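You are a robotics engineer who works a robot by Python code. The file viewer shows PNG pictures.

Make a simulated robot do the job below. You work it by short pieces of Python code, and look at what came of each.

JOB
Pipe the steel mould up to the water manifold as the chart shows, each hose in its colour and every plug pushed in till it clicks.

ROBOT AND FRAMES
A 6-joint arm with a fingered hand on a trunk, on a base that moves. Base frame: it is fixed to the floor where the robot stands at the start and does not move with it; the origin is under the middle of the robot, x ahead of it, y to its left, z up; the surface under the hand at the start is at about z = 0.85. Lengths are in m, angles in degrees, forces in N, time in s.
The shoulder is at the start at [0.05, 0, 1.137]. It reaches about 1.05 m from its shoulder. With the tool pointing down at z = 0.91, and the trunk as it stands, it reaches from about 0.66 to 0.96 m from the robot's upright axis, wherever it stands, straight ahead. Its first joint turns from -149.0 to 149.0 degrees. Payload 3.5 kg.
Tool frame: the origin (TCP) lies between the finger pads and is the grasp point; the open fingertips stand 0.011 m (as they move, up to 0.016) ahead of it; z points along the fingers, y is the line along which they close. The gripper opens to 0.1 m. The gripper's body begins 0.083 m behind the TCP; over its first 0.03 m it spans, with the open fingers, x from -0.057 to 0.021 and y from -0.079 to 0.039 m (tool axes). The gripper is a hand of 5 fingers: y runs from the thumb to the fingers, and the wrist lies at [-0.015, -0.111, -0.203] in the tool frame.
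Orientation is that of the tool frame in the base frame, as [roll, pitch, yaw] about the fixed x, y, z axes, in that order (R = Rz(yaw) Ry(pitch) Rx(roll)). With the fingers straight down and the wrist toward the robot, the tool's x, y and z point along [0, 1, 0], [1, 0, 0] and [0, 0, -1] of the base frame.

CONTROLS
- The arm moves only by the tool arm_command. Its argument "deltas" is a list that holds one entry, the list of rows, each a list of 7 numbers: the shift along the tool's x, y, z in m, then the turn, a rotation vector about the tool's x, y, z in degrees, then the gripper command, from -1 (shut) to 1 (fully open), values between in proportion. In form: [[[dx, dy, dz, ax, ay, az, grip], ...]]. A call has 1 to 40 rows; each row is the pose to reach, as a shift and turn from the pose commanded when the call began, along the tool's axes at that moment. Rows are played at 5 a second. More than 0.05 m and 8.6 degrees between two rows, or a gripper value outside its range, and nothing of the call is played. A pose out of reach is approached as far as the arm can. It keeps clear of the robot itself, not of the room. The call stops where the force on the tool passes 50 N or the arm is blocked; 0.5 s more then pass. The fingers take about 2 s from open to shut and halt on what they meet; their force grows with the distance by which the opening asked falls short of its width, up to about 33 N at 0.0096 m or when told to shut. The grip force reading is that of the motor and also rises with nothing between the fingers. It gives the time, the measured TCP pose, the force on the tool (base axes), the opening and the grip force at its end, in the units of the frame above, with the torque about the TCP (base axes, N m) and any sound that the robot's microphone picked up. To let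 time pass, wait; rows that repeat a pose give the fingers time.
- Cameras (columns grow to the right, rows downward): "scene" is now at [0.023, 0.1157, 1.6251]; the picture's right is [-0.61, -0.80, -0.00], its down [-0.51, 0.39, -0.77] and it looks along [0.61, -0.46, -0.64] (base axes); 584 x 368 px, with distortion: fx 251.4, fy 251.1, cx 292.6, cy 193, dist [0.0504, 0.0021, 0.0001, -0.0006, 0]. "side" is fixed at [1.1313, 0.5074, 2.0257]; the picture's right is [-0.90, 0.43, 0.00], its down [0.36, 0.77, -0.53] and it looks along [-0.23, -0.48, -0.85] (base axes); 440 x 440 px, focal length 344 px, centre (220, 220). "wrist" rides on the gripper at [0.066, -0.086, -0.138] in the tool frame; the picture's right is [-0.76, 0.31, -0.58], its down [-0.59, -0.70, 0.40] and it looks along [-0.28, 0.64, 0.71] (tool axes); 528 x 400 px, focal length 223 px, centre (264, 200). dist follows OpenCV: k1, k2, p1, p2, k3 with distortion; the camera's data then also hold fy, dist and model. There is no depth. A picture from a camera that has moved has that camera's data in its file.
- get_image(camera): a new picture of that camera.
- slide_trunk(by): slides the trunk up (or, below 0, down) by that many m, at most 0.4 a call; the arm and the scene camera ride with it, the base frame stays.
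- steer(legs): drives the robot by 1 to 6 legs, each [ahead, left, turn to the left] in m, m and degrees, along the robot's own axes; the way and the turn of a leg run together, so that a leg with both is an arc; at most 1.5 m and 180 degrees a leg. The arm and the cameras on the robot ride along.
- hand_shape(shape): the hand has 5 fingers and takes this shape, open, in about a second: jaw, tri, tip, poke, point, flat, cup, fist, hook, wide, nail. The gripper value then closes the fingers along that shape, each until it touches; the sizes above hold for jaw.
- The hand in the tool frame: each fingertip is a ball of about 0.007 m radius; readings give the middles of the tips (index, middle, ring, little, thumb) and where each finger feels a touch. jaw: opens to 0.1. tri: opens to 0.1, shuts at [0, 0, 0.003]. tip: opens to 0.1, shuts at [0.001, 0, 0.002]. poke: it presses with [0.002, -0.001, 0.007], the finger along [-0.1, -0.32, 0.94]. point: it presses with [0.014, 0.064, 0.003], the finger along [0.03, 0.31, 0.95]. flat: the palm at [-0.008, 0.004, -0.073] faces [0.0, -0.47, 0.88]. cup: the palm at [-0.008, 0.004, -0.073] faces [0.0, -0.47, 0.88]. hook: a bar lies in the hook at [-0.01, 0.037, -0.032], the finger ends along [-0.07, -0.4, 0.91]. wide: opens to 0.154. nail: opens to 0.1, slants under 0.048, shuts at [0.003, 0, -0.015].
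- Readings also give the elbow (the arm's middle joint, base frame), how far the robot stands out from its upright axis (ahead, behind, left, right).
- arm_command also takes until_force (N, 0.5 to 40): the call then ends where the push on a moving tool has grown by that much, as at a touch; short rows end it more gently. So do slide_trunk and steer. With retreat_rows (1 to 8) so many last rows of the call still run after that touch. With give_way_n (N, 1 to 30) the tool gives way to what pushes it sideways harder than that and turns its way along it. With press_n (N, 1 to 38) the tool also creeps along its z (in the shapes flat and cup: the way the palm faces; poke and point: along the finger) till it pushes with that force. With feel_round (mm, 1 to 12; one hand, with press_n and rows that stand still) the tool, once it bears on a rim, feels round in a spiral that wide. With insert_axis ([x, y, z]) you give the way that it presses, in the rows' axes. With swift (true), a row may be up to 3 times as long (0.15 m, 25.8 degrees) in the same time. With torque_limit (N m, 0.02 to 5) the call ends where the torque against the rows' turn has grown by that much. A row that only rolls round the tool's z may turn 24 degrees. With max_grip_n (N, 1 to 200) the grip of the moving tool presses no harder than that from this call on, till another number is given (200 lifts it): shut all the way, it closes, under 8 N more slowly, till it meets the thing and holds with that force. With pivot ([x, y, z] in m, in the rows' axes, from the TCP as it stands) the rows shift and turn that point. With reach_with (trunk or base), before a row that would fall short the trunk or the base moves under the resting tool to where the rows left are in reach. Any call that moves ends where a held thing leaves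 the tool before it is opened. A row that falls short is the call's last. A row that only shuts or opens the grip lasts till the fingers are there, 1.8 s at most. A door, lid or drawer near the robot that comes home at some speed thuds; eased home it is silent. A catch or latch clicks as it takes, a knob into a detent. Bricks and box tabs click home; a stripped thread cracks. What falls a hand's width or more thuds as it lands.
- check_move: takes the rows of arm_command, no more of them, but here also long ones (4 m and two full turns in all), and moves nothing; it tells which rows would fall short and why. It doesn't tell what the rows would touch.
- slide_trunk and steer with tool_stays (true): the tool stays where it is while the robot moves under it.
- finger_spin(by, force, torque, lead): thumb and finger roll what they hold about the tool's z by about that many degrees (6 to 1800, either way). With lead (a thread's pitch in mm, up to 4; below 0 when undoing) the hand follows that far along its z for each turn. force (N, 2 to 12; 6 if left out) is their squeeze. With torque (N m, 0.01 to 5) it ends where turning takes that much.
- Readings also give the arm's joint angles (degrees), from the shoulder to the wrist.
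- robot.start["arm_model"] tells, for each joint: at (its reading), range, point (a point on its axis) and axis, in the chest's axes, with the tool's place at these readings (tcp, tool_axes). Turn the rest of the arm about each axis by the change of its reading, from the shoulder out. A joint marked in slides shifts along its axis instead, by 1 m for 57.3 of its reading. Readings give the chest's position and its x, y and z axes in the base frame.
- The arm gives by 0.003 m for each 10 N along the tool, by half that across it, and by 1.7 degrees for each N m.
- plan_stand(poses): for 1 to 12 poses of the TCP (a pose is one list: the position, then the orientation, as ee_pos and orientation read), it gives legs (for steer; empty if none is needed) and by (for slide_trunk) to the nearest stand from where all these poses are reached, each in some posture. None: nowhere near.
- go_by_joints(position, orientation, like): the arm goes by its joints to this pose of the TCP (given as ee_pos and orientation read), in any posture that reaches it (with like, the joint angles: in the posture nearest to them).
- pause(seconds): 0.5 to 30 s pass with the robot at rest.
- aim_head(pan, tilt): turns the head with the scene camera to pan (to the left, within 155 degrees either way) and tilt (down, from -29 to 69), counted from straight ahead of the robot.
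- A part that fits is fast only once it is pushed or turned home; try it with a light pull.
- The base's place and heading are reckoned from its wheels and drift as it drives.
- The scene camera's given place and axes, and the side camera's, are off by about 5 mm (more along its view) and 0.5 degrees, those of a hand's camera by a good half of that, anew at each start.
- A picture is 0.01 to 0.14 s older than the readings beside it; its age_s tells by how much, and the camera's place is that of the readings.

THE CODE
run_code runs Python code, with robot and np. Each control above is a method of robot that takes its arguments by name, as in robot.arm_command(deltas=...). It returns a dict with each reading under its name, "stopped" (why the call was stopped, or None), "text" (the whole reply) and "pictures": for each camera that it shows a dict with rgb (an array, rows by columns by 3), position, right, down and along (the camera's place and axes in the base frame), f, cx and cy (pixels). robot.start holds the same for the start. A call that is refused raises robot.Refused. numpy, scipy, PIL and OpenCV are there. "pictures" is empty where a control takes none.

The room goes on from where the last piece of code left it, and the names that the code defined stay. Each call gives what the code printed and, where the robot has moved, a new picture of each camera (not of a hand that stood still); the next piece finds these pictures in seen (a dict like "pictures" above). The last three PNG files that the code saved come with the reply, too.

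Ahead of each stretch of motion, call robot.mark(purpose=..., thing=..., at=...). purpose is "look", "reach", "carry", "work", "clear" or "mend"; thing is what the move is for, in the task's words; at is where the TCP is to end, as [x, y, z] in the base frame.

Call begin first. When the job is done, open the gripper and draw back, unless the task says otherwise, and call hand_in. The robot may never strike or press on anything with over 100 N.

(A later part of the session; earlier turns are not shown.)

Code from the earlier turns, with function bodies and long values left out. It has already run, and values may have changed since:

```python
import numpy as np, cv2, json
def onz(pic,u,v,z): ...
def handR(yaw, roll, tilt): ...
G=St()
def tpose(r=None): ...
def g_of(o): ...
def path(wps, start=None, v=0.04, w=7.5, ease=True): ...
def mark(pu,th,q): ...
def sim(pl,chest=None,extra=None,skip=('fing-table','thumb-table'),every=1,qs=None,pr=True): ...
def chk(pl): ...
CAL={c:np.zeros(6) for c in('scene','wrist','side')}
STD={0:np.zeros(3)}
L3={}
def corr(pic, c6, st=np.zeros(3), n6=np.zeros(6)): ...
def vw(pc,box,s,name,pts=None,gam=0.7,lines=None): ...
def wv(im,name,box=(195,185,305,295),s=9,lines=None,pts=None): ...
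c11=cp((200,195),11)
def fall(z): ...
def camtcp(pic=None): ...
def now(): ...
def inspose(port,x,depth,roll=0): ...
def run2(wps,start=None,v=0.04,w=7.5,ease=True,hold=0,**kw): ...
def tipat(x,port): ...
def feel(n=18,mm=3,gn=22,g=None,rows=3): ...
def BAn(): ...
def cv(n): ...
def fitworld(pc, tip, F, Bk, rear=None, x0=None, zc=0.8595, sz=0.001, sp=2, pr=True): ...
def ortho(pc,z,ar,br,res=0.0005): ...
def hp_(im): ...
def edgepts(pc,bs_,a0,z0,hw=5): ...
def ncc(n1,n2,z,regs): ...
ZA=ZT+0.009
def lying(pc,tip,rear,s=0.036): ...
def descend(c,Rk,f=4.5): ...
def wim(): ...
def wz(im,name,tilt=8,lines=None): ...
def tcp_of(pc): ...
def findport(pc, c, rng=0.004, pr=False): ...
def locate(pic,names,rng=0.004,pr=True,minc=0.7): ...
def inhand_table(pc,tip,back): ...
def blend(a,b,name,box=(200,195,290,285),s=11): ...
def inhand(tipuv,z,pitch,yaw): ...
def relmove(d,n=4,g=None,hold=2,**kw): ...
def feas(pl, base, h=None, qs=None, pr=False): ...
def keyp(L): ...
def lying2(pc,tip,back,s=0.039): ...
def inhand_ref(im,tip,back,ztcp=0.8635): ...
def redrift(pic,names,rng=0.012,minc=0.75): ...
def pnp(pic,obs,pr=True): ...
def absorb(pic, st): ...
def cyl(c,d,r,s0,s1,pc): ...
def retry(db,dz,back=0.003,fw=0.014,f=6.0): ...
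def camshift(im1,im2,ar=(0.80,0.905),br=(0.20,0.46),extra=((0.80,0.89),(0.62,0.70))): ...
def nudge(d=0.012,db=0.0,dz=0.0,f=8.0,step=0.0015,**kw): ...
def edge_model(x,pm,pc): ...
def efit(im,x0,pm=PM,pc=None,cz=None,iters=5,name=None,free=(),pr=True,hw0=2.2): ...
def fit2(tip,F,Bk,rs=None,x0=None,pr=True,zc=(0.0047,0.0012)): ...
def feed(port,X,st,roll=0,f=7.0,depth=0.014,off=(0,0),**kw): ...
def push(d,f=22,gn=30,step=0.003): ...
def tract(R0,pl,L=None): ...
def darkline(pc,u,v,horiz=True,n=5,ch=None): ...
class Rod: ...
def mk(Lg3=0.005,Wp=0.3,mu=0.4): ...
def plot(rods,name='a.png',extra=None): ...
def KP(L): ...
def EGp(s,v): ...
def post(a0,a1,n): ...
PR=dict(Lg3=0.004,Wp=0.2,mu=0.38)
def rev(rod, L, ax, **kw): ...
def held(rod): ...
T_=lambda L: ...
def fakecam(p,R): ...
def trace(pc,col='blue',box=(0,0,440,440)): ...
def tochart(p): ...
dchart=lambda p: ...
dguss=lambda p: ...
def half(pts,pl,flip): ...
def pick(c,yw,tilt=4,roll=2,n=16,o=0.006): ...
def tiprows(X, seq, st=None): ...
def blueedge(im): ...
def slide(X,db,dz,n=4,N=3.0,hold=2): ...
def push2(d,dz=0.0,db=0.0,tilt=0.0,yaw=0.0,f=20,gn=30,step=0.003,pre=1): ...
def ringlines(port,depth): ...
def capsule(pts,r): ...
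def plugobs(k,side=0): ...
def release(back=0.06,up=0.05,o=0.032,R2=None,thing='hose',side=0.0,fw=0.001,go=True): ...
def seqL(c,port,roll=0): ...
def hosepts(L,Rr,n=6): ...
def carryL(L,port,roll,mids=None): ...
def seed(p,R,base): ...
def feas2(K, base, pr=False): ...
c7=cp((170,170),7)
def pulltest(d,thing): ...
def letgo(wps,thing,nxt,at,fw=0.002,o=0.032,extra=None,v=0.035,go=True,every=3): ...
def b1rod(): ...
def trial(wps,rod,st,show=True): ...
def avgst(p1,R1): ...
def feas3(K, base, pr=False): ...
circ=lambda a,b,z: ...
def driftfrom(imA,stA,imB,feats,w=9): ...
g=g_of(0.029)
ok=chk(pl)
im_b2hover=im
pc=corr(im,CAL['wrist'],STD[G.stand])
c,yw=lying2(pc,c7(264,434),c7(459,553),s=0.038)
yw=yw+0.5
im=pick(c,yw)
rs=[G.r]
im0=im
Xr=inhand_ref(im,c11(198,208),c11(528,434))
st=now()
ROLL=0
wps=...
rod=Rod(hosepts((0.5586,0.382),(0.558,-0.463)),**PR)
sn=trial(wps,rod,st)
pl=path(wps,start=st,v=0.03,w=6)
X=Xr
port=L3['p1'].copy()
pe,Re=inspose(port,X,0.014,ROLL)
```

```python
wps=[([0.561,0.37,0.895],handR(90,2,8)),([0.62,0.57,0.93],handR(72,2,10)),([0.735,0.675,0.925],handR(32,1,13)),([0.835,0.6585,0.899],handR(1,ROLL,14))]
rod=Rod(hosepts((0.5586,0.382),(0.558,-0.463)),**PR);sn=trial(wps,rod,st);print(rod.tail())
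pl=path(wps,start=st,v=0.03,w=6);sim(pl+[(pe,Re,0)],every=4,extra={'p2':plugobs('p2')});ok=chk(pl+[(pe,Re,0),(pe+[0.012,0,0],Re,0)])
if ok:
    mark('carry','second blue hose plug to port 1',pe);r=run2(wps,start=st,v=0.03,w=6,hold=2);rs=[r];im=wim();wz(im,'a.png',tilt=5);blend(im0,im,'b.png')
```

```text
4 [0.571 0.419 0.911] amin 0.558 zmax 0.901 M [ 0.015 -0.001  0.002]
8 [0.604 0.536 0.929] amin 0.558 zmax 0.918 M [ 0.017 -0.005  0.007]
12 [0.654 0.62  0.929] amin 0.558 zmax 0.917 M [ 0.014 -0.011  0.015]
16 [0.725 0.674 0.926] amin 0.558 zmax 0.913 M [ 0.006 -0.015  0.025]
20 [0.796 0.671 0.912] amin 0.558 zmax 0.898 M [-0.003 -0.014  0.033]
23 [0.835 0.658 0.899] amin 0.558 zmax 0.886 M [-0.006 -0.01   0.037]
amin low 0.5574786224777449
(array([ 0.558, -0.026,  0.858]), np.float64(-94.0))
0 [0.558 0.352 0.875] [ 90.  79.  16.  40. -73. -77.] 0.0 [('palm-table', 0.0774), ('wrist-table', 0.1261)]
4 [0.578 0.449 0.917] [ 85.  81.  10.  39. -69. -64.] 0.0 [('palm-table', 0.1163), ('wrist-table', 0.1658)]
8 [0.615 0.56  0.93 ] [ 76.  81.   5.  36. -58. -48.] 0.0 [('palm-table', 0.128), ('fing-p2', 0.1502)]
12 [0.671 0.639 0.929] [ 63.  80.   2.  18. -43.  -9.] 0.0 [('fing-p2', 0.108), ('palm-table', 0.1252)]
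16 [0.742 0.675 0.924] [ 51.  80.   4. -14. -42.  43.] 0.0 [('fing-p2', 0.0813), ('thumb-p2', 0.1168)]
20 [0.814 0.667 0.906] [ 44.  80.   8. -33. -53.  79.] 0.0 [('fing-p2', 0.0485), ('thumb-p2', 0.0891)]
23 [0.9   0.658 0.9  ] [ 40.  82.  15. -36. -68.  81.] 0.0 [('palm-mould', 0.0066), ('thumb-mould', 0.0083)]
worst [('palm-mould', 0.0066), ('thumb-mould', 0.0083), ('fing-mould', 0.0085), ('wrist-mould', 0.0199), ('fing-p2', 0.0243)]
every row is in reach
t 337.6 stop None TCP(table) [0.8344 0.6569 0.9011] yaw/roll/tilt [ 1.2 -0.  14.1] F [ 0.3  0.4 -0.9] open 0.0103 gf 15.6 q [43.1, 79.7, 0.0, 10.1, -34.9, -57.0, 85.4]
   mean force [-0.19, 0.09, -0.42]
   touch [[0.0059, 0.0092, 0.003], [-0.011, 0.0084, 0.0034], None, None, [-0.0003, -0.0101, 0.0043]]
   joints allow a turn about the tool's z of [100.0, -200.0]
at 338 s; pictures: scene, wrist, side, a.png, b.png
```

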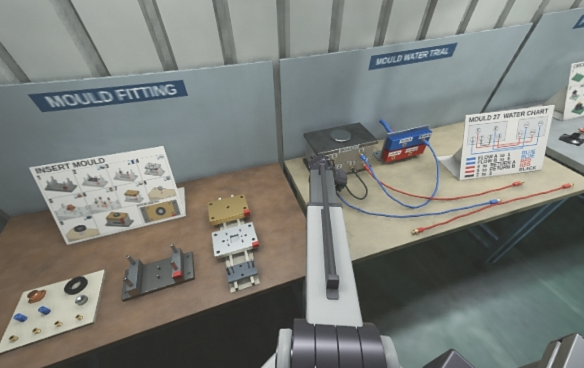

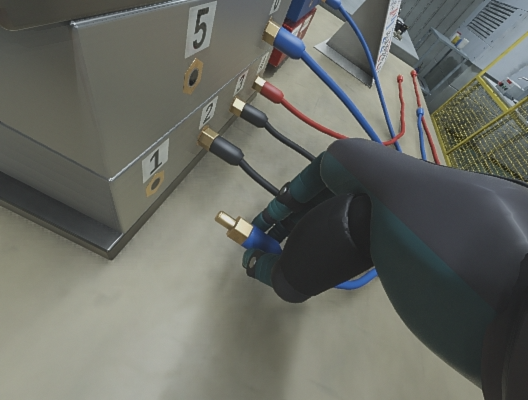

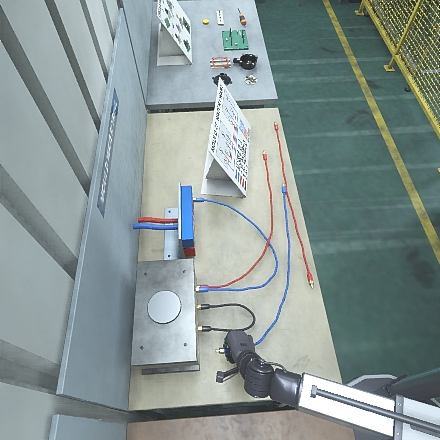

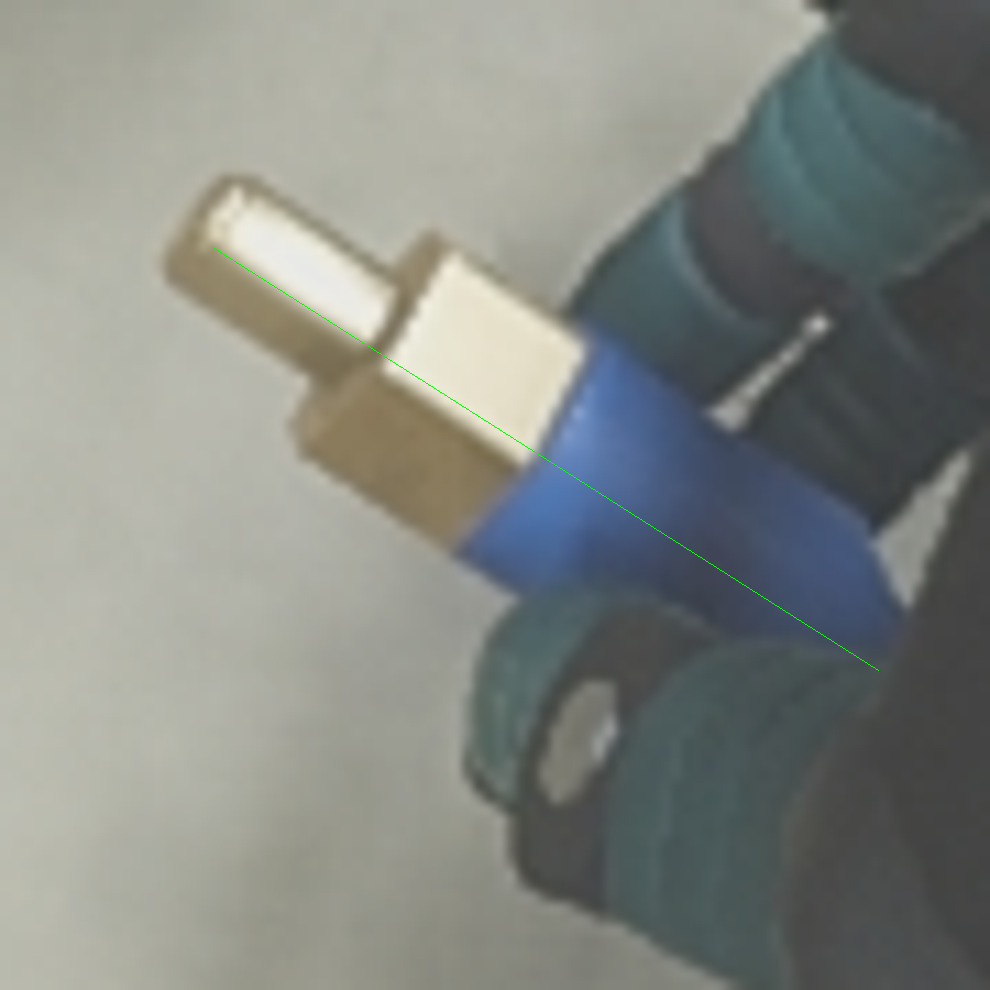

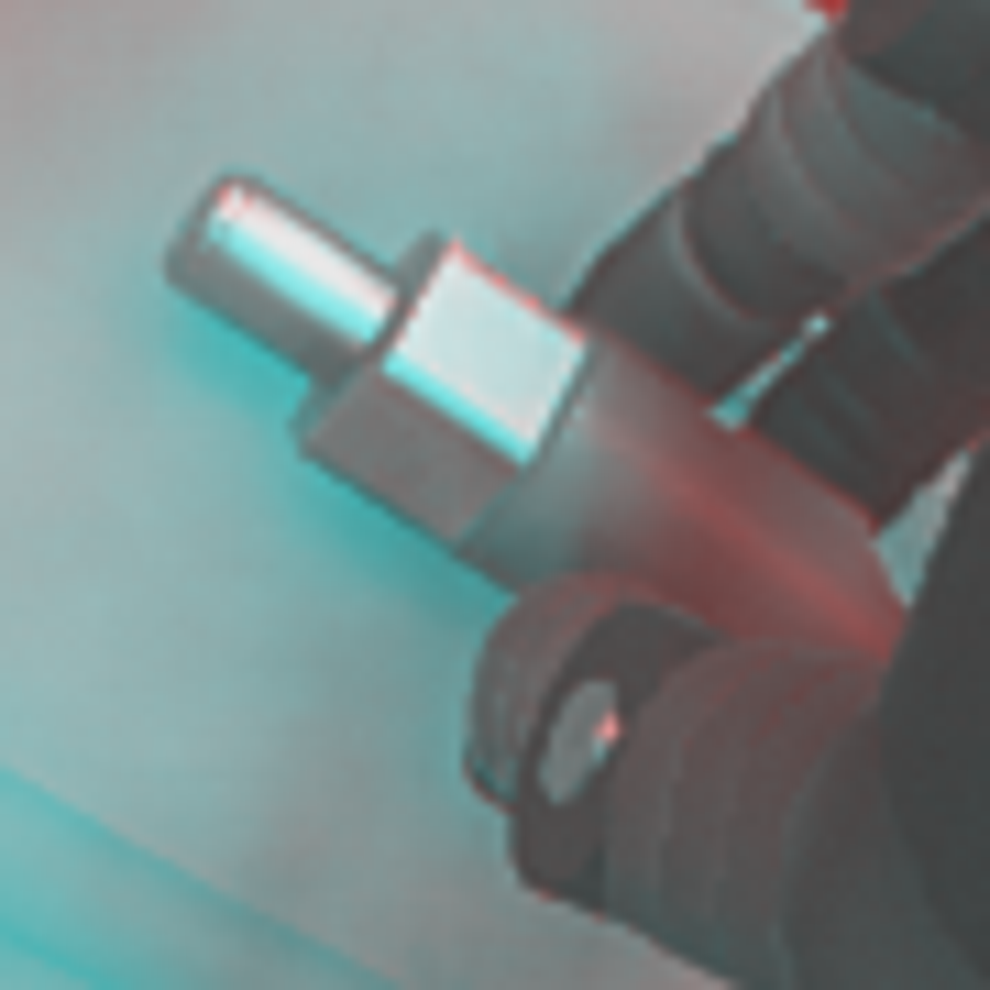

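```python
x=fit2(np.array(c11(194,218)),T_([(434,231),(452,251),(383,368),(295,447)]),T_([(590,348),(527,465),(453,555)]),rs,zc=(0.0042,0.0010))
pc=locate(im,['p1','p5'],minc=0.6);print(tcp_of(pc)[0],now()[0],tpose()[0])
ln=[]
for k in('p2','p3','p4','p6'): ln+=ringlines(L3[k],0.0135)[:2]
vw(pc,(130,15,320,205),5,'a.png',{k:L3[k] for k in('p1','p5')},lines=ln)
```

```text
tip [0.0375 0.0009 0.007 ] pitch,yaw,roll [ 4.4  2.  -7.4] centre [-0.0004  0.0041] cost 7.9 sig [0.0008 1.1436 0.7318]
port [0.924 0.657 0.895] shift [ 4.11 -0.98] ncc 0.94
port [0.924 0.622 0.966] shift [4.39 0.46] ncc 0.96
pnp shift mm [-1.8  0.8 -1.9] deg [-0.01 -0.06 -0.02] res [-0.2  0.2  0.  -0.1]
[0.8346 0.659  0.9005] [0.8331 0.6565 0.9002] [0.8344 0.6569 0.9011]
at 338 s; pictures: a.png
```

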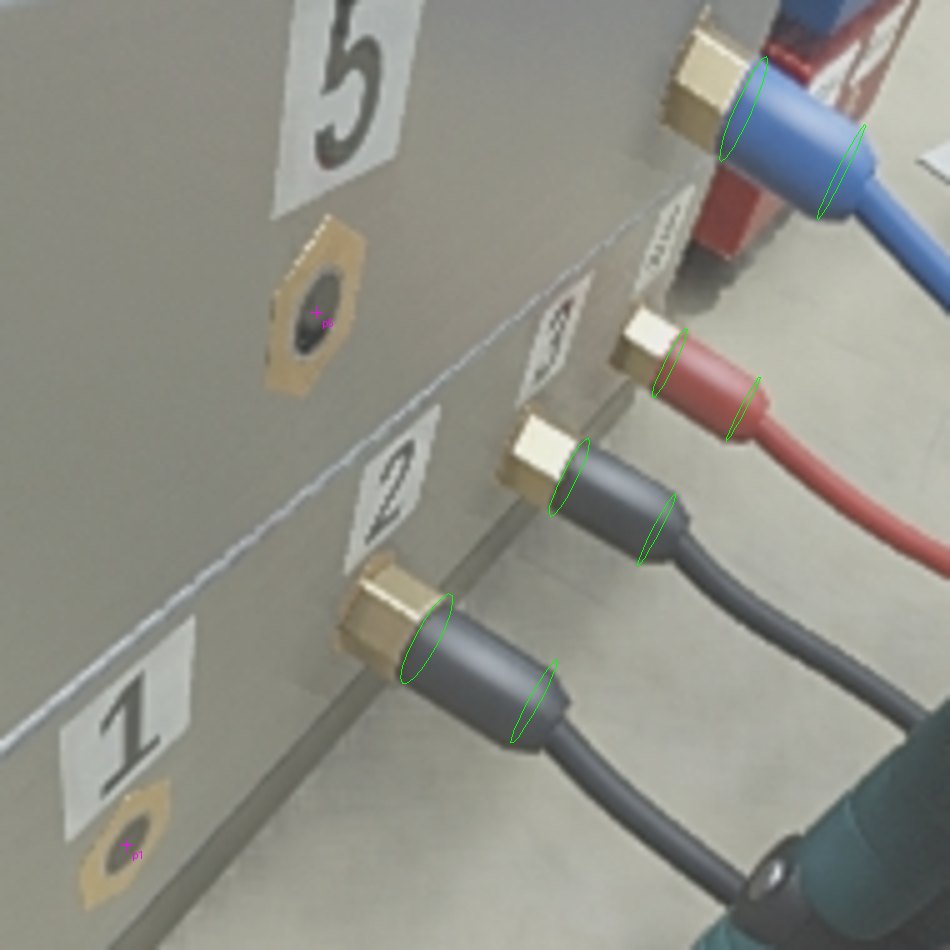

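```python
X=inhand(c11(194,218),0.0068,3.7,0.9)
dcam=tcp_of(pc)[0]-now()[0];ray_=L3['p1']-pc['position'];ray_/=np.linalg.norm(ray_);port=L3['p1']-dcam+0.0005*ray_;print(ray_,port)
p1,R1=inspose(port,X,-0.011,ROLL);st=now()
pe,Re=inspose(port,X,0.015,ROLL);full=path([(p1,R1),(pe,Re)],start=st,v=0.012,w=4);sim(full,pr=False);chk(full+[(pe+[0.011,0,0],Re,G.grip)])
im1=im
r=run2([(p1,R1)],start=st,v=0.012,w=4,hold=2);rs=[r];tipat(X,port);im=wim();blend(im1,im,'b.png')
pc=corr(im,CAL['wrist'],STD[G.stand]);ln=[]
for k in('p2','p3','p4','p6'): ln+=ringlines(L3[k]-dcam,0.0135)[:2]
vw(pc,(190,60,380,250),5,'a.png',{'p1':port},lines=ln)
```

```text
in hand [0.0375 0.0008 0.0068 3.7    0.9    0.    ]
[ 0.3334 -0.478  -0.8126] [0.9225 0.6543 0.8946]
worst [('palm-mould', 0.0067), ('thumb-mould', 0.0079), ('fing-mould', 0.0089), ('wrist-mould', 0.0186), ('cam-mould', 0.0334)]
every row is in reach
t 339.7 stop None TCP(table) [0.875  0.6556 0.9   ] yaw/roll/tilt [ 1.  -0.3  3.8] F [-0.7 -0.5 -0.8] open 0.01 gf 13.2 q [40.9, 81.3, 0.0, 14.1, -35.9, -67.9, 80.7]
   mean force [-0.39, -0.21, -0.3]
   touch [[0.0058, 0.0081, 0.0034], [-0.0114, 0.0082, 0.0034], None, None, [-0.0005, -0.0102, 0.0043]]
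   joints allow a turn about the tool's z of [40.0, -150.0]
tip-port (mm) [-9.5  0.5  0.2] axis [1.    0.003 0.004]
at 340 s; pictures: scene, wrist, side, b.png, a.png
```

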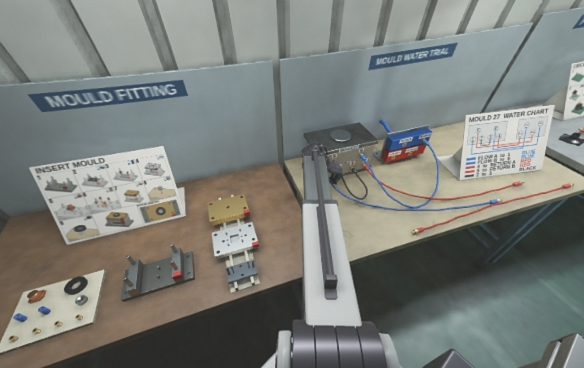

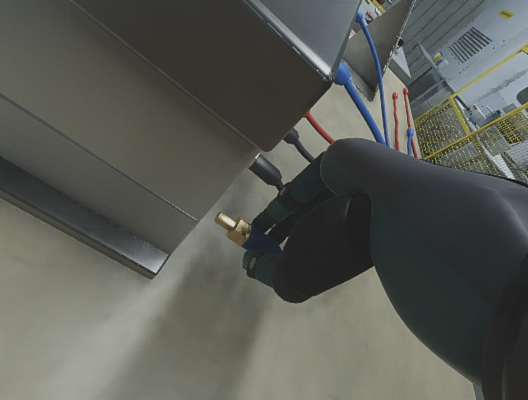

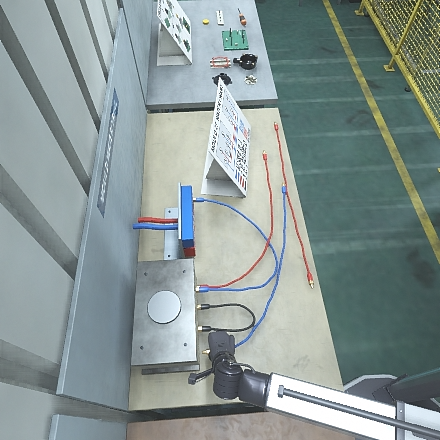

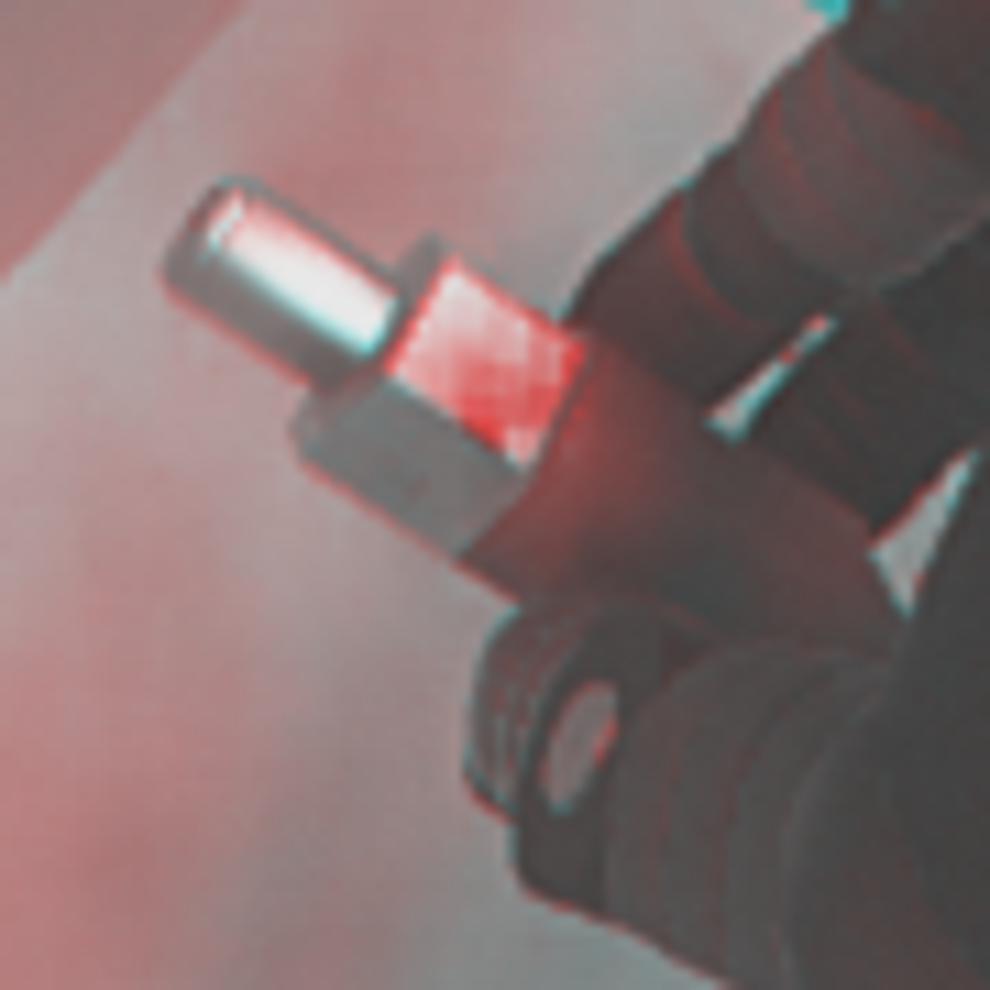

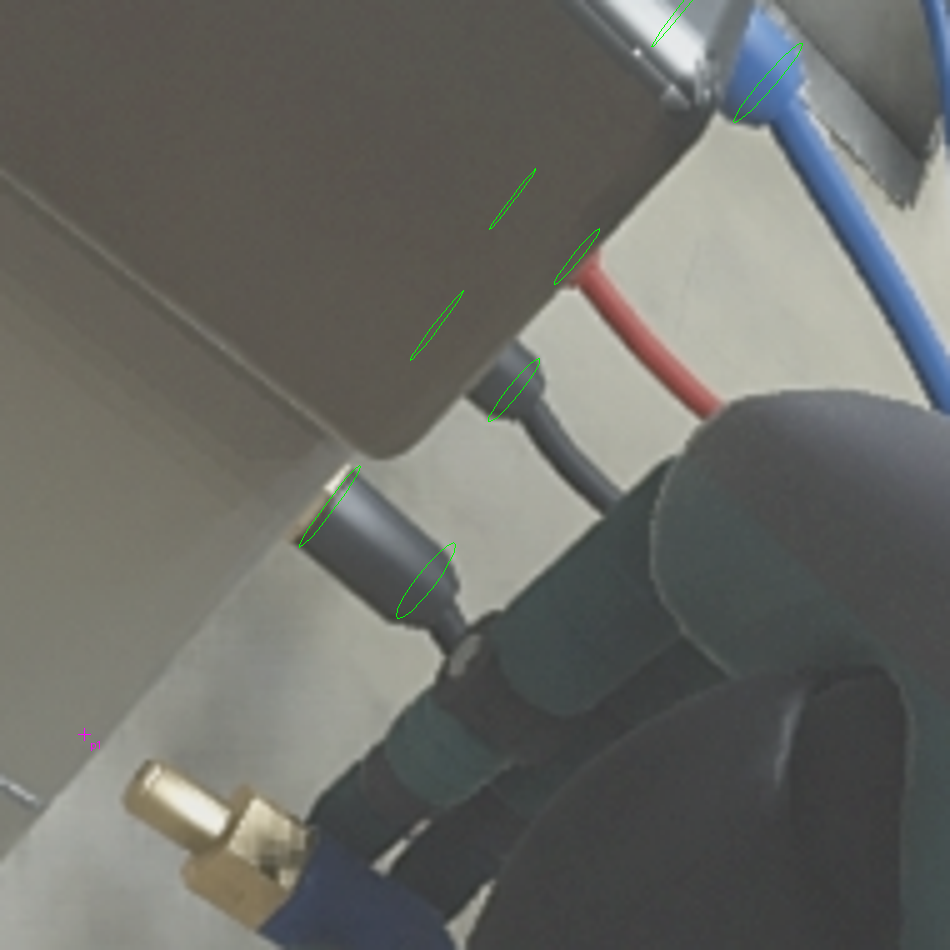

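```python
X=inhand(c11(191,223),0.0069,3.8,0.7)
mark('work','second blue hose plug into port 1',inspose(port,X,0.014,ROLL)[0])
im1=im;r=feed(port,X,avgst(p1,R1),roll=ROLL,f=5.0,depth=0.012);im=wim();blend(im1,im,'b.png')
```

```text
in hand [0.0375 0.0004 0.0069 3.8    0.7    0.    ]
t 341.8 stop stopped in row 8: the force on the tool changed by as much as was asked; the commanded pose now lies on the row's line, as far along as the tool got TCP(table) [0.8901 0.6527 0.8979] yaw/roll/tilt [0.6 0.2 3.7] F [-1.6 -1.7 -0.9] open 0.0084 gf 9.4 q [40.5, 81.3, 0.0, 15.0, -36.6, -68.4, 81.6]
   touch [[0.007, 0.008, 0.0034], [-0.0104, 0.0077, 0.0035], None, None, [0.0008, -0.0107, 0.0035]]
   joints allow a turn about the tool's z of [40.0, -150.0]
   stopped in row 8 the force on the tool changed by as much as was asked; the commanded pose now lies on the row's line, as far along as the tool got
rows 9
tip-port (mm) [ 4.6 -1.3 -1.3] axis [ 1.    -0.002  0.   ]
at 342 s; pictures: scene, wrist, side, b.png
```

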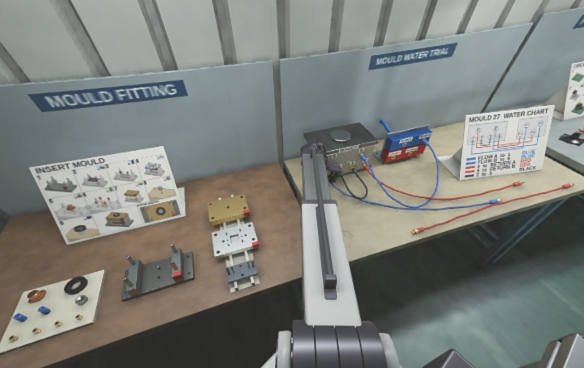

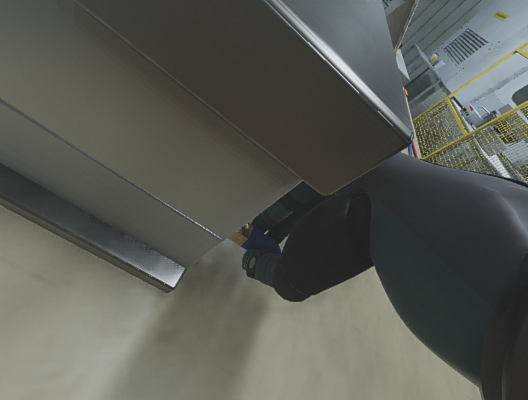

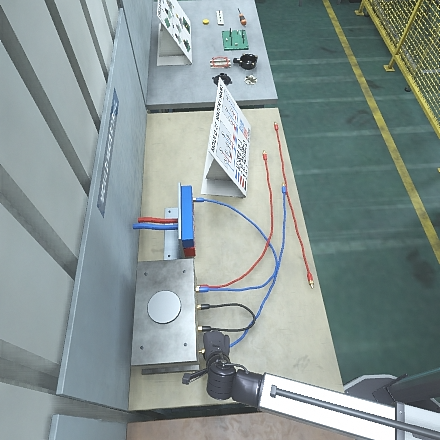

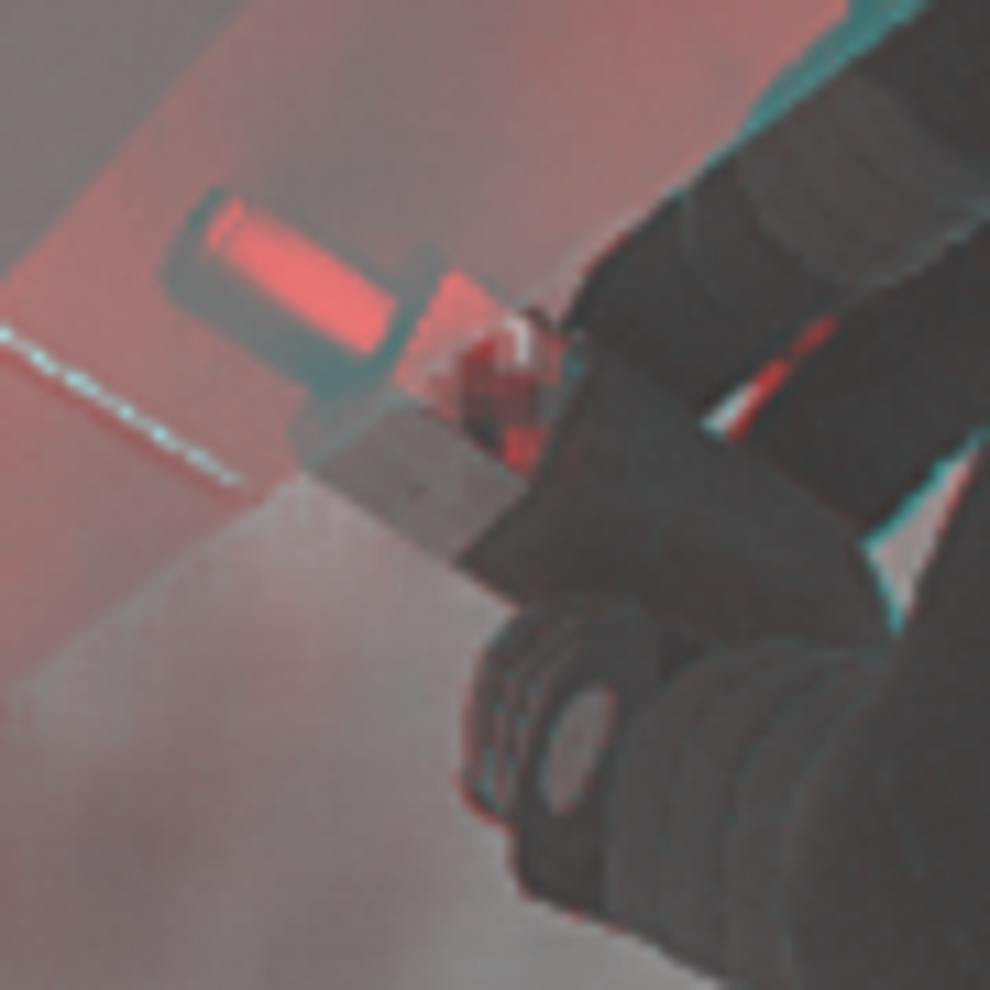

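```python
G.grip=g_of(0.001)
r=push2(0.018,0.0,-0.0002,f=28,step=0.0022,pre=2)
if 'snap' in r['text']:
    F=-(np.array(r['force'])@G.RT)[0];r=pulltest(0.0004*F+0.0047,'second blue hose plug at port 1')
```

```text
t 344.4 stop None TCP(table) [0.9006 0.6522 0.8997] yaw/roll/tilt [0.4 0.1 3.1] F [-20.5  -1.6  -0.3] open 0.0045 gf 29.2 q [40.1, 81.5, 0.0, 15.8, -36.7, -69.3, 81.6]
   touch [[0.0054, 0.0077, 0.003], [-0.0095, 0.0076, 0.0041], None, None, [-0.0019, -0.0105, 0.0039]]
   joints allow a turn about the tool's z of [30.0, -140.0]
   heard snap
tip-port (mm) [16.5 -0.9  0.2] axis [ 1.    -0.005 -0.01 ]
t 345.8 stop None TCP(table) [0.8976 0.6552 0.8998] yaw/roll/tilt [0.8 0.3 3.9] F [ 7.6 -0.7  0.1] open 0.0044 gf 30.1 q [40.2, 81.5, 0.0, 15.3, -36.5, -68.4, 81.6]
   mean force [5.86, -3.52, 0.73]
   touch [[0.0058, 0.0084, 0.0023], [-0.009, 0.0077, 0.0041], None, None, [0.0004, -0.0102, 0.0038]]
   joints allow a turn about the tool's z of [30.0, -140.0]
mean F [ 6.7 -1.1  0.7]
tip-port (mm) [12.3 -0.9 -0.6] axis [1.    0.001 0.003]
at 346 s; pictures: scene, wrist, side
```

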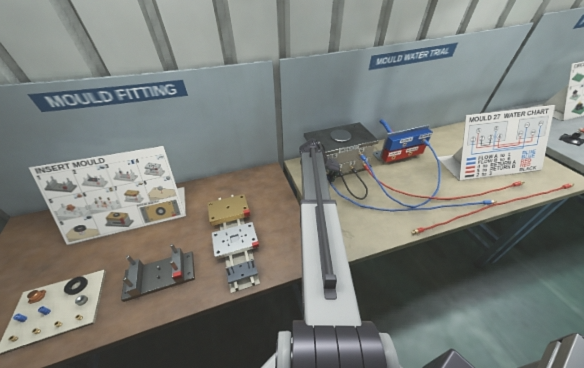

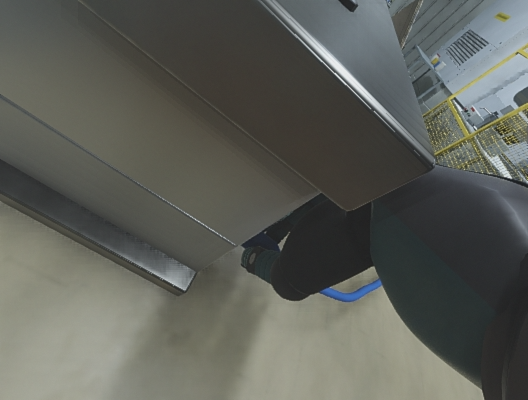

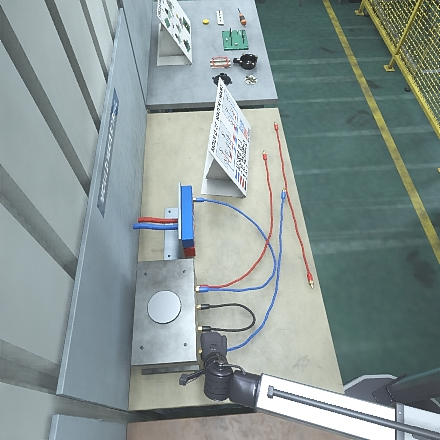

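```python
pc=corr(im_b2hover,CAL['wrist'],STD[7]);print(onz(pc,62,218,ZA),onz(pc,103,241,ZA),onz(pc,152,264,ZA))
wps=[([0.835,0.652,0.955],handR(6,0,9)),([0.69,0.56,0.97],handR(45,1,6)),([0.535,0.435,0.93],handR(86,2,4)),([0.515,0.424,0.887],handR(91,2,4))]
r=letgo(wps,'second blue hose at port 1','second red hose (left plug)',[0.515,0.424,0.863],extra={'p2':plugobs('p2')},o=0.031)
im=wim();wv(im,'a.png',box=(170,170,310,310),s=7)
```

```text
[0.5161 0.4596 0.8592] [0.5157 0.4342 0.8592] [0.5176 0.4024 0.8592]
0 [0.9   0.655 0.9  ] [ 40.  82.  15. -36. -68.  81.] 0.0 [('palm-mould', 0.007), ('thumb-mould', 0.008)]
3 [0.891 0.655 0.906] [ 40.  82.  15. -36. -69.  81.] 0.0 [('palm-mould', 0.0154), ('thumb-mould', 0.0162)]
6 [0.851 0.654 0.943] [ 43.  84.  11. -34. -64.  76.] 0.0 [('fing-p2', 0.0532), ('fing-mould', 0.0564)]
9 [0.822 0.645 0.958] [ 45.  85.   9. -30. -60.  69.] 0.0 [('fing-p2', 0.0647), ('fing-mould', 0.0828)]
12 [0.746 0.598 0.969] [ 56.  86.   6. -14. -49.  34.] 0.0 [('fing-p2', 0.0894), ('thumb-p2', 0.1011)]
15 [0.67  0.545 0.969] [ 68.  86.   5.  12. -49. -10.] 0.0 [('fing-p2', 0.1349), ('thumb-p2', 0.1527)]
18 [0.59  0.478 0.955] [ 81.  85.   7.  32. -59. -48.] 0.0 [('palm-table', 0.1577), ('wrist-table', 0.2063)]
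21 [0.529 0.431 0.922] [ 90.  82.  10.  39. -72. -74.] 0.0 [('palm-table', 0.1254), ('wrist-table', 0.1733)]
23 [0.515 0.424 0.887] [ 91.  79.  11.  40. -73. -80.] 0.0 [('palm-table', 0.0904), ('wrist-table', 0.1382)]
worst [('palm-mould', 0.007), ('thumb-mould', 0.008), ('fing-mould', 0.0089), ('wrist-mould', 0.0193), ('fing-p2', 0.0227)]
every row is in reach
t 348.1 stop None TCP(table) [0.8331 0.6514 0.9533] yaw/roll/tilt [ 5.9 -0.2  8.7] F [ 0.2  0.7 -0.6] open 0.0291 gf 0.1 q [43.6, 85.0, 0.0, 10.3, -32.0, -62.8, 74.0]
   joints allow a turn about the tool's z of [90.0, -180.0]
t 351.6 stop None TCP(table) [0.5152 0.4246 0.8873] yaw/roll/tilt [91.   2.1  4.2] F [-1.   0.3 -1.1] open 0.0291 gf 0.0 q [90.8, 79.1, 0.0, 10.6, 39.8, -72.5, -79.3]
   joints allow a turn about the tool's z of [200.0, -80.0]
at 352 s; pictures: scene, wrist, side, a.png
```

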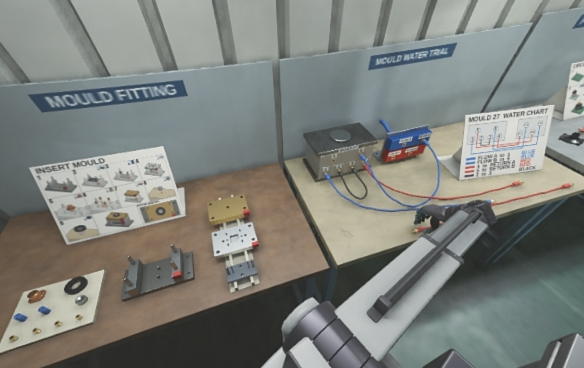

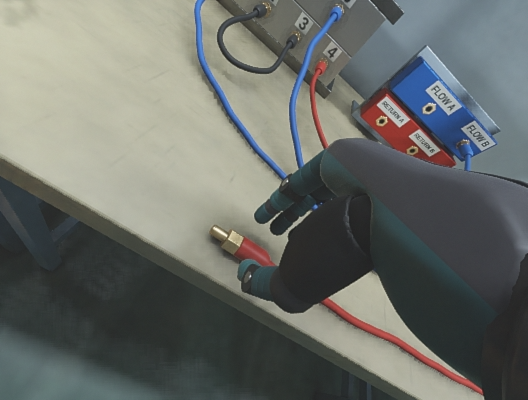

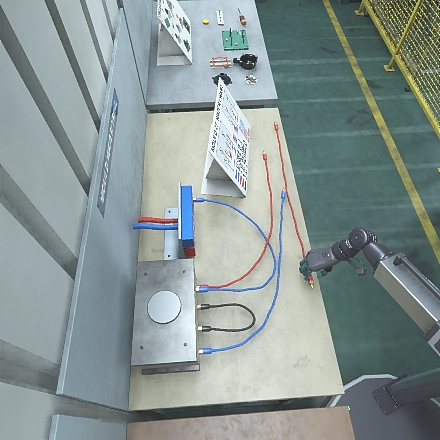

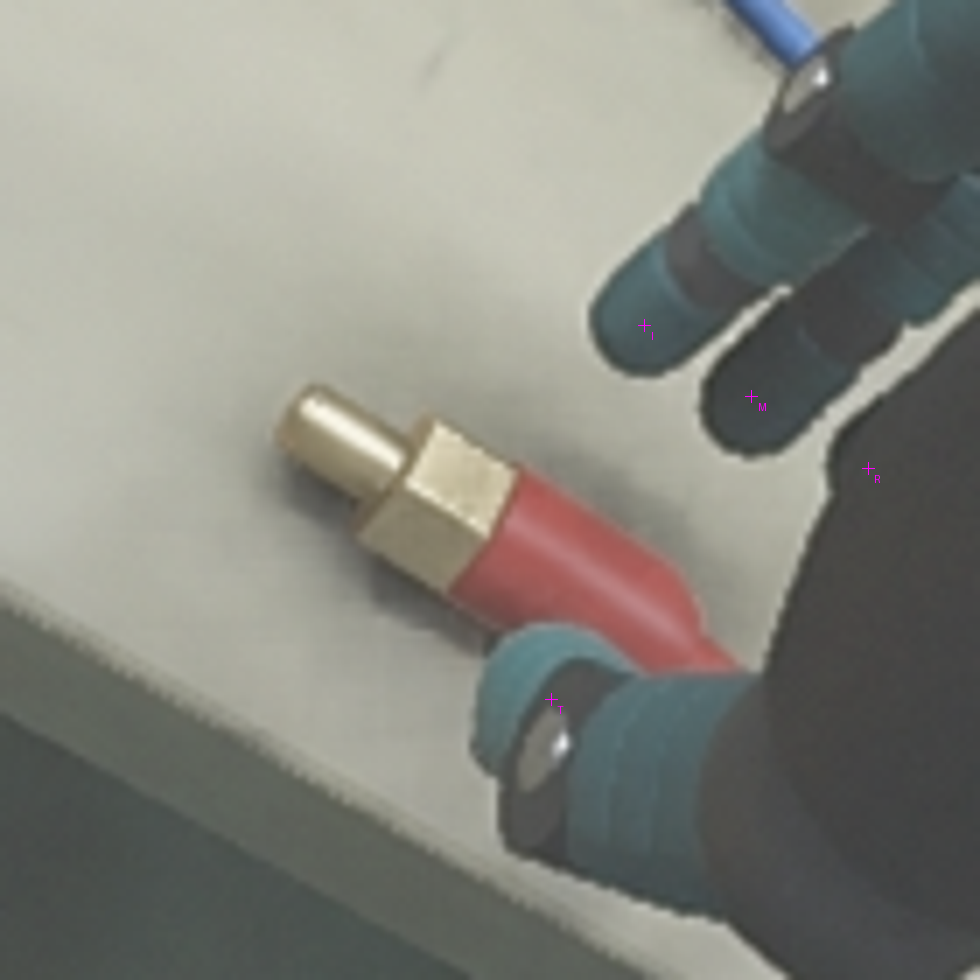

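```python
im_r2hover=im;pc=corr(im,CAL['wrist'],STD[G.stand])
for k in('RA','RB','FA'): findport(pc,L3[k],0.006,True)
c,yw=lying2(pc,c7(294,409),c7(484,532),s=0.038);print(now()[0])
yw=yw+0.5
assert 87<yw<96
im=pick(c,yw);rs=[G.r];im0=im
```

```text
port [0.925 0.276 0.895] shift [ 0.33 -0.59] ncc 0.98
port [0.925 0.177 0.895] shift [ 0.61 -0.93] ncc 0.98
port [0.925 0.237 0.966] shift [ 0.45 -0.53] ncc 0.77
tip [0.5164 0.459  0.8592] len 0.027 yaw 90.2 grip [0.5166 0.4204 0.8592]
[0.5143 0.4255 0.887 ]
worst [('palm-table', 0.0664), ('wrist-table', 0.1142), ('cam-table', 0.147), ('arm-table', 0.1809), ('fing-chart', 0.3566)]
t 353.6 stop stopped in row 7: the force on the tool changed by as much as was asked; the commanded pose now lies on the row's line, as far along as the tool got TCP(table) [0.516 0.419 0.863] yaw/roll/tilt [90.5  1.8  3.9] F [-0.6 -0.4 -0.5] open 0.0293 gf 0.1 q [90.8, 77.2, 0.0, 11.0, 40.0, -70.4, -80.3]
   joints allow a turn about the tool's z of [210.0, -90.0]
   stopped in row 7 the force on the tool changed by as much as was asked; the commanded pose now lies on the row's line, as far along as the tool got
t 355.2 stop None TCP(table) [0.516  0.4189 0.863 ] yaw/roll/tilt [90.5  1.8  3.9] F [-0.3 -0.3  0.1] open 0.0132 gf 15.7 q [90.8, 77.2, 0.0, 11.0, 40.0, -70.4, -80.3]
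   mean force [0.09, 0.22, 0.16]
   touch [[0.0063, 0.0102, 0.0035], [-0.011, 0.0093, 0.0027], None, None, [-0.0001, -0.008, 0.0026]]
   joints allow a turn about the tool's z of [210.0, -90.0]
tips [[0.0044, 0.0148, 0.0045], [-0.0105, 0.0143, 0.0042], [-0.0275, 0.0095, -0.0005], [-0.0428, 0.0103, -0.0107], [0.0014, -0.0135, 0.0017]]
[[0.0063, 0.0102, 0.0035], [-0.011, 0.0093, 0.0027], None, None, [-0.0001, -0.008, 0.0026]]
at 355 s; pictures: scene, wrist, side, a.png
```

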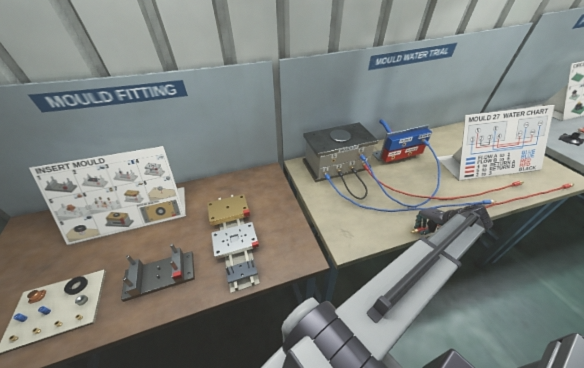

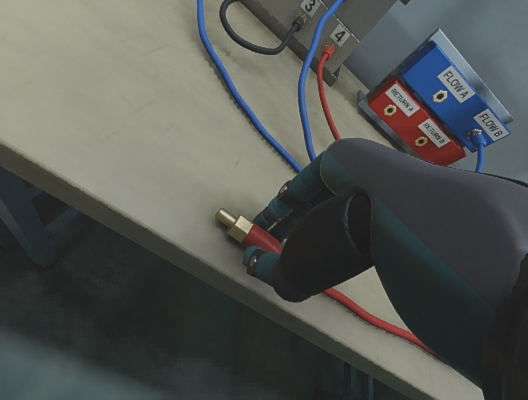

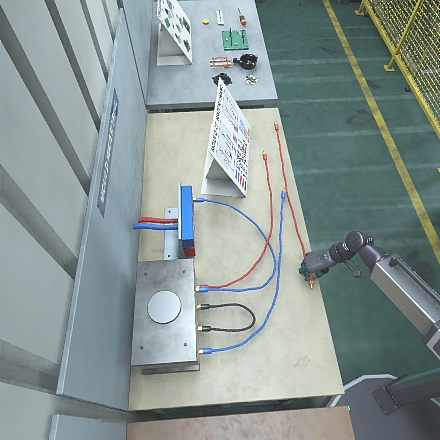

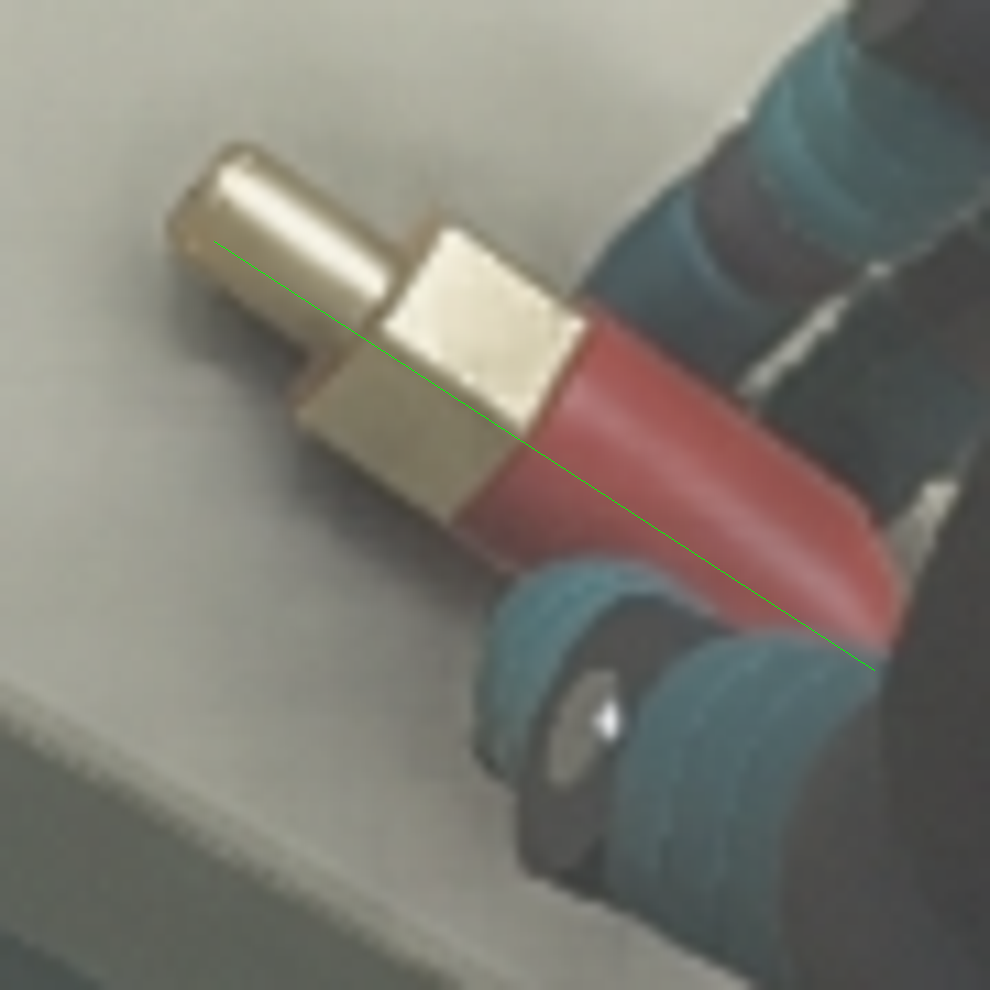

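```python
Xr=inhand_ref(im,c11(201,185),c11(522,412))
x=fit2(np.array(c11(201,185)),T_([(433,207),(450,224),(378,328),(295,413)]),T_([(588,322),(524,436),(450,522)]),rs)
sd=corr(seen['side'],CAL['side']);cs=vw(sd,(240,110,330,290),5,'b.png',{})
st=now();ROLL=0;X=Xr;port=L3['p5'].copy();pe,Re=inspose(port,X,0.014,ROLL)
opts=[[([0.519,0.445,0.895],handR(89,2,8)),([0.60,0.57,0.965],handR(70,2,10)),([0.73,0.635,0.99],handR(30,1,13)),([0.835,0.6225,0.970],handR(1,ROLL,14))],
      [([0.525,0.435,0.90],handR(86,2,8)),([0.63,0.50,0.97],handR(60,2,10)),([0.75,0.58,0.99],handR(28,1,13)),([0.835,0.6225,0.970],handR(1,ROLL,14))]]
out=[]
for wps in opts:
    rod=Rod(hosepts((0.5164,0.459),(0.518,-0.385)),**PR);sn=trial(wps,rod,st);print([s.tail() for s in sn]);rod.follow([(wps[-1][0]+np.zeros(3),wps[-1][1]),(pe,Re)],pitch=4);print(rod.tail());out.append(rod)
plot(out)
```

```text
in hand [0.0382 0.0033 0.007  3.8668 2.3053 0.    ]
tip [0.0382 0.0035 0.0077] pitch,yaw,roll [ 5.5  4.  -6.5] centre [0.0009 0.004 ] cost 9.2 sig [0.0008 1.1153 0.72  ]
4 [0.537 0.49  0.927] amin 0.517 zmax 0.917 M [ 0.018 -0.003  0.004]
8 [0.603 0.573 0.966] amin 0.516 zmax 0.954 M [ 0.022 -0.009  0.008]
12 [0.674 0.62  0.985] amin 0.517 zmax 0.971 M [ 0.017 -0.019  0.017]
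16 [0.751 0.635 0.989] amin 0.518 zmax 0.974 M [ 0.007 -0.026  0.024]
20 [0.828 0.625 0.972] amin 0.518 zmax 0.957 M [-0.004 -0.026  0.031]
21 [0.835 0.622 0.97 ] amin 0.519 zmax 0.955 M [-0.005 -0.025  0.031]
amin low 0.5157712467840672
[(array([ 0.518, -0.302,  0.858]), np.float64(-90.0)), (array([ 0.516, -0.203,  0.858]), np.float64(-92.0)), (array([ 0.517, -0.128,  0.858]), np.float64(-94.0)), (array([ 0.518, -0.074,  0.858]), np.float64(-96.0)), (array([ 0.518, -0.038,  0.858]), np.float64(-99.0)), (array([ 0.519, -0.035,  0.858]), np.float64(-99.0))]
(array([ 0.519, -0.004,  0.858]), np.float64(-103.0))
4 [0.561 0.461 0.938] amin 0.517 zmax 0.927 M [ 0.019 -0.006  0.007]
8 [0.655 0.517 0.976] amin 0.515 zmax 0.964 M [ 0.019 -0.016  0.014]
12 [0.742 0.575 0.99 ] amin 0.518 zmax 0.975 M [ 0.011 -0.025  0.022]
16 [0.816 0.614 0.978] amin 0.526 zmax 0.963 M [-0.002 -0.027  0.031]
18 [0.835 0.622 0.97 ] amin 0.528 zmax 0.955 M [-0.005 -0.026  0.033]
amin low 0.5147345075614523
[(array([ 0.518, -0.327,  0.858]), np.float64(-90.0)), (array([ 0.515, -0.241,  0.858]), np.float64(-93.0)), (array([ 0.518, -0.144,  0.858]), np.float64(-97.0)), (array([ 0.526, -0.062,  0.858]), np.float64(-100.0)), (array([ 0.528, -0.043,  0.858]), np.float64(-101.0))]
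(array([ 0.531, -0.012,  0.858]), np.float64(-103.0))
at 355 s; pictures: b.png, a.png
```

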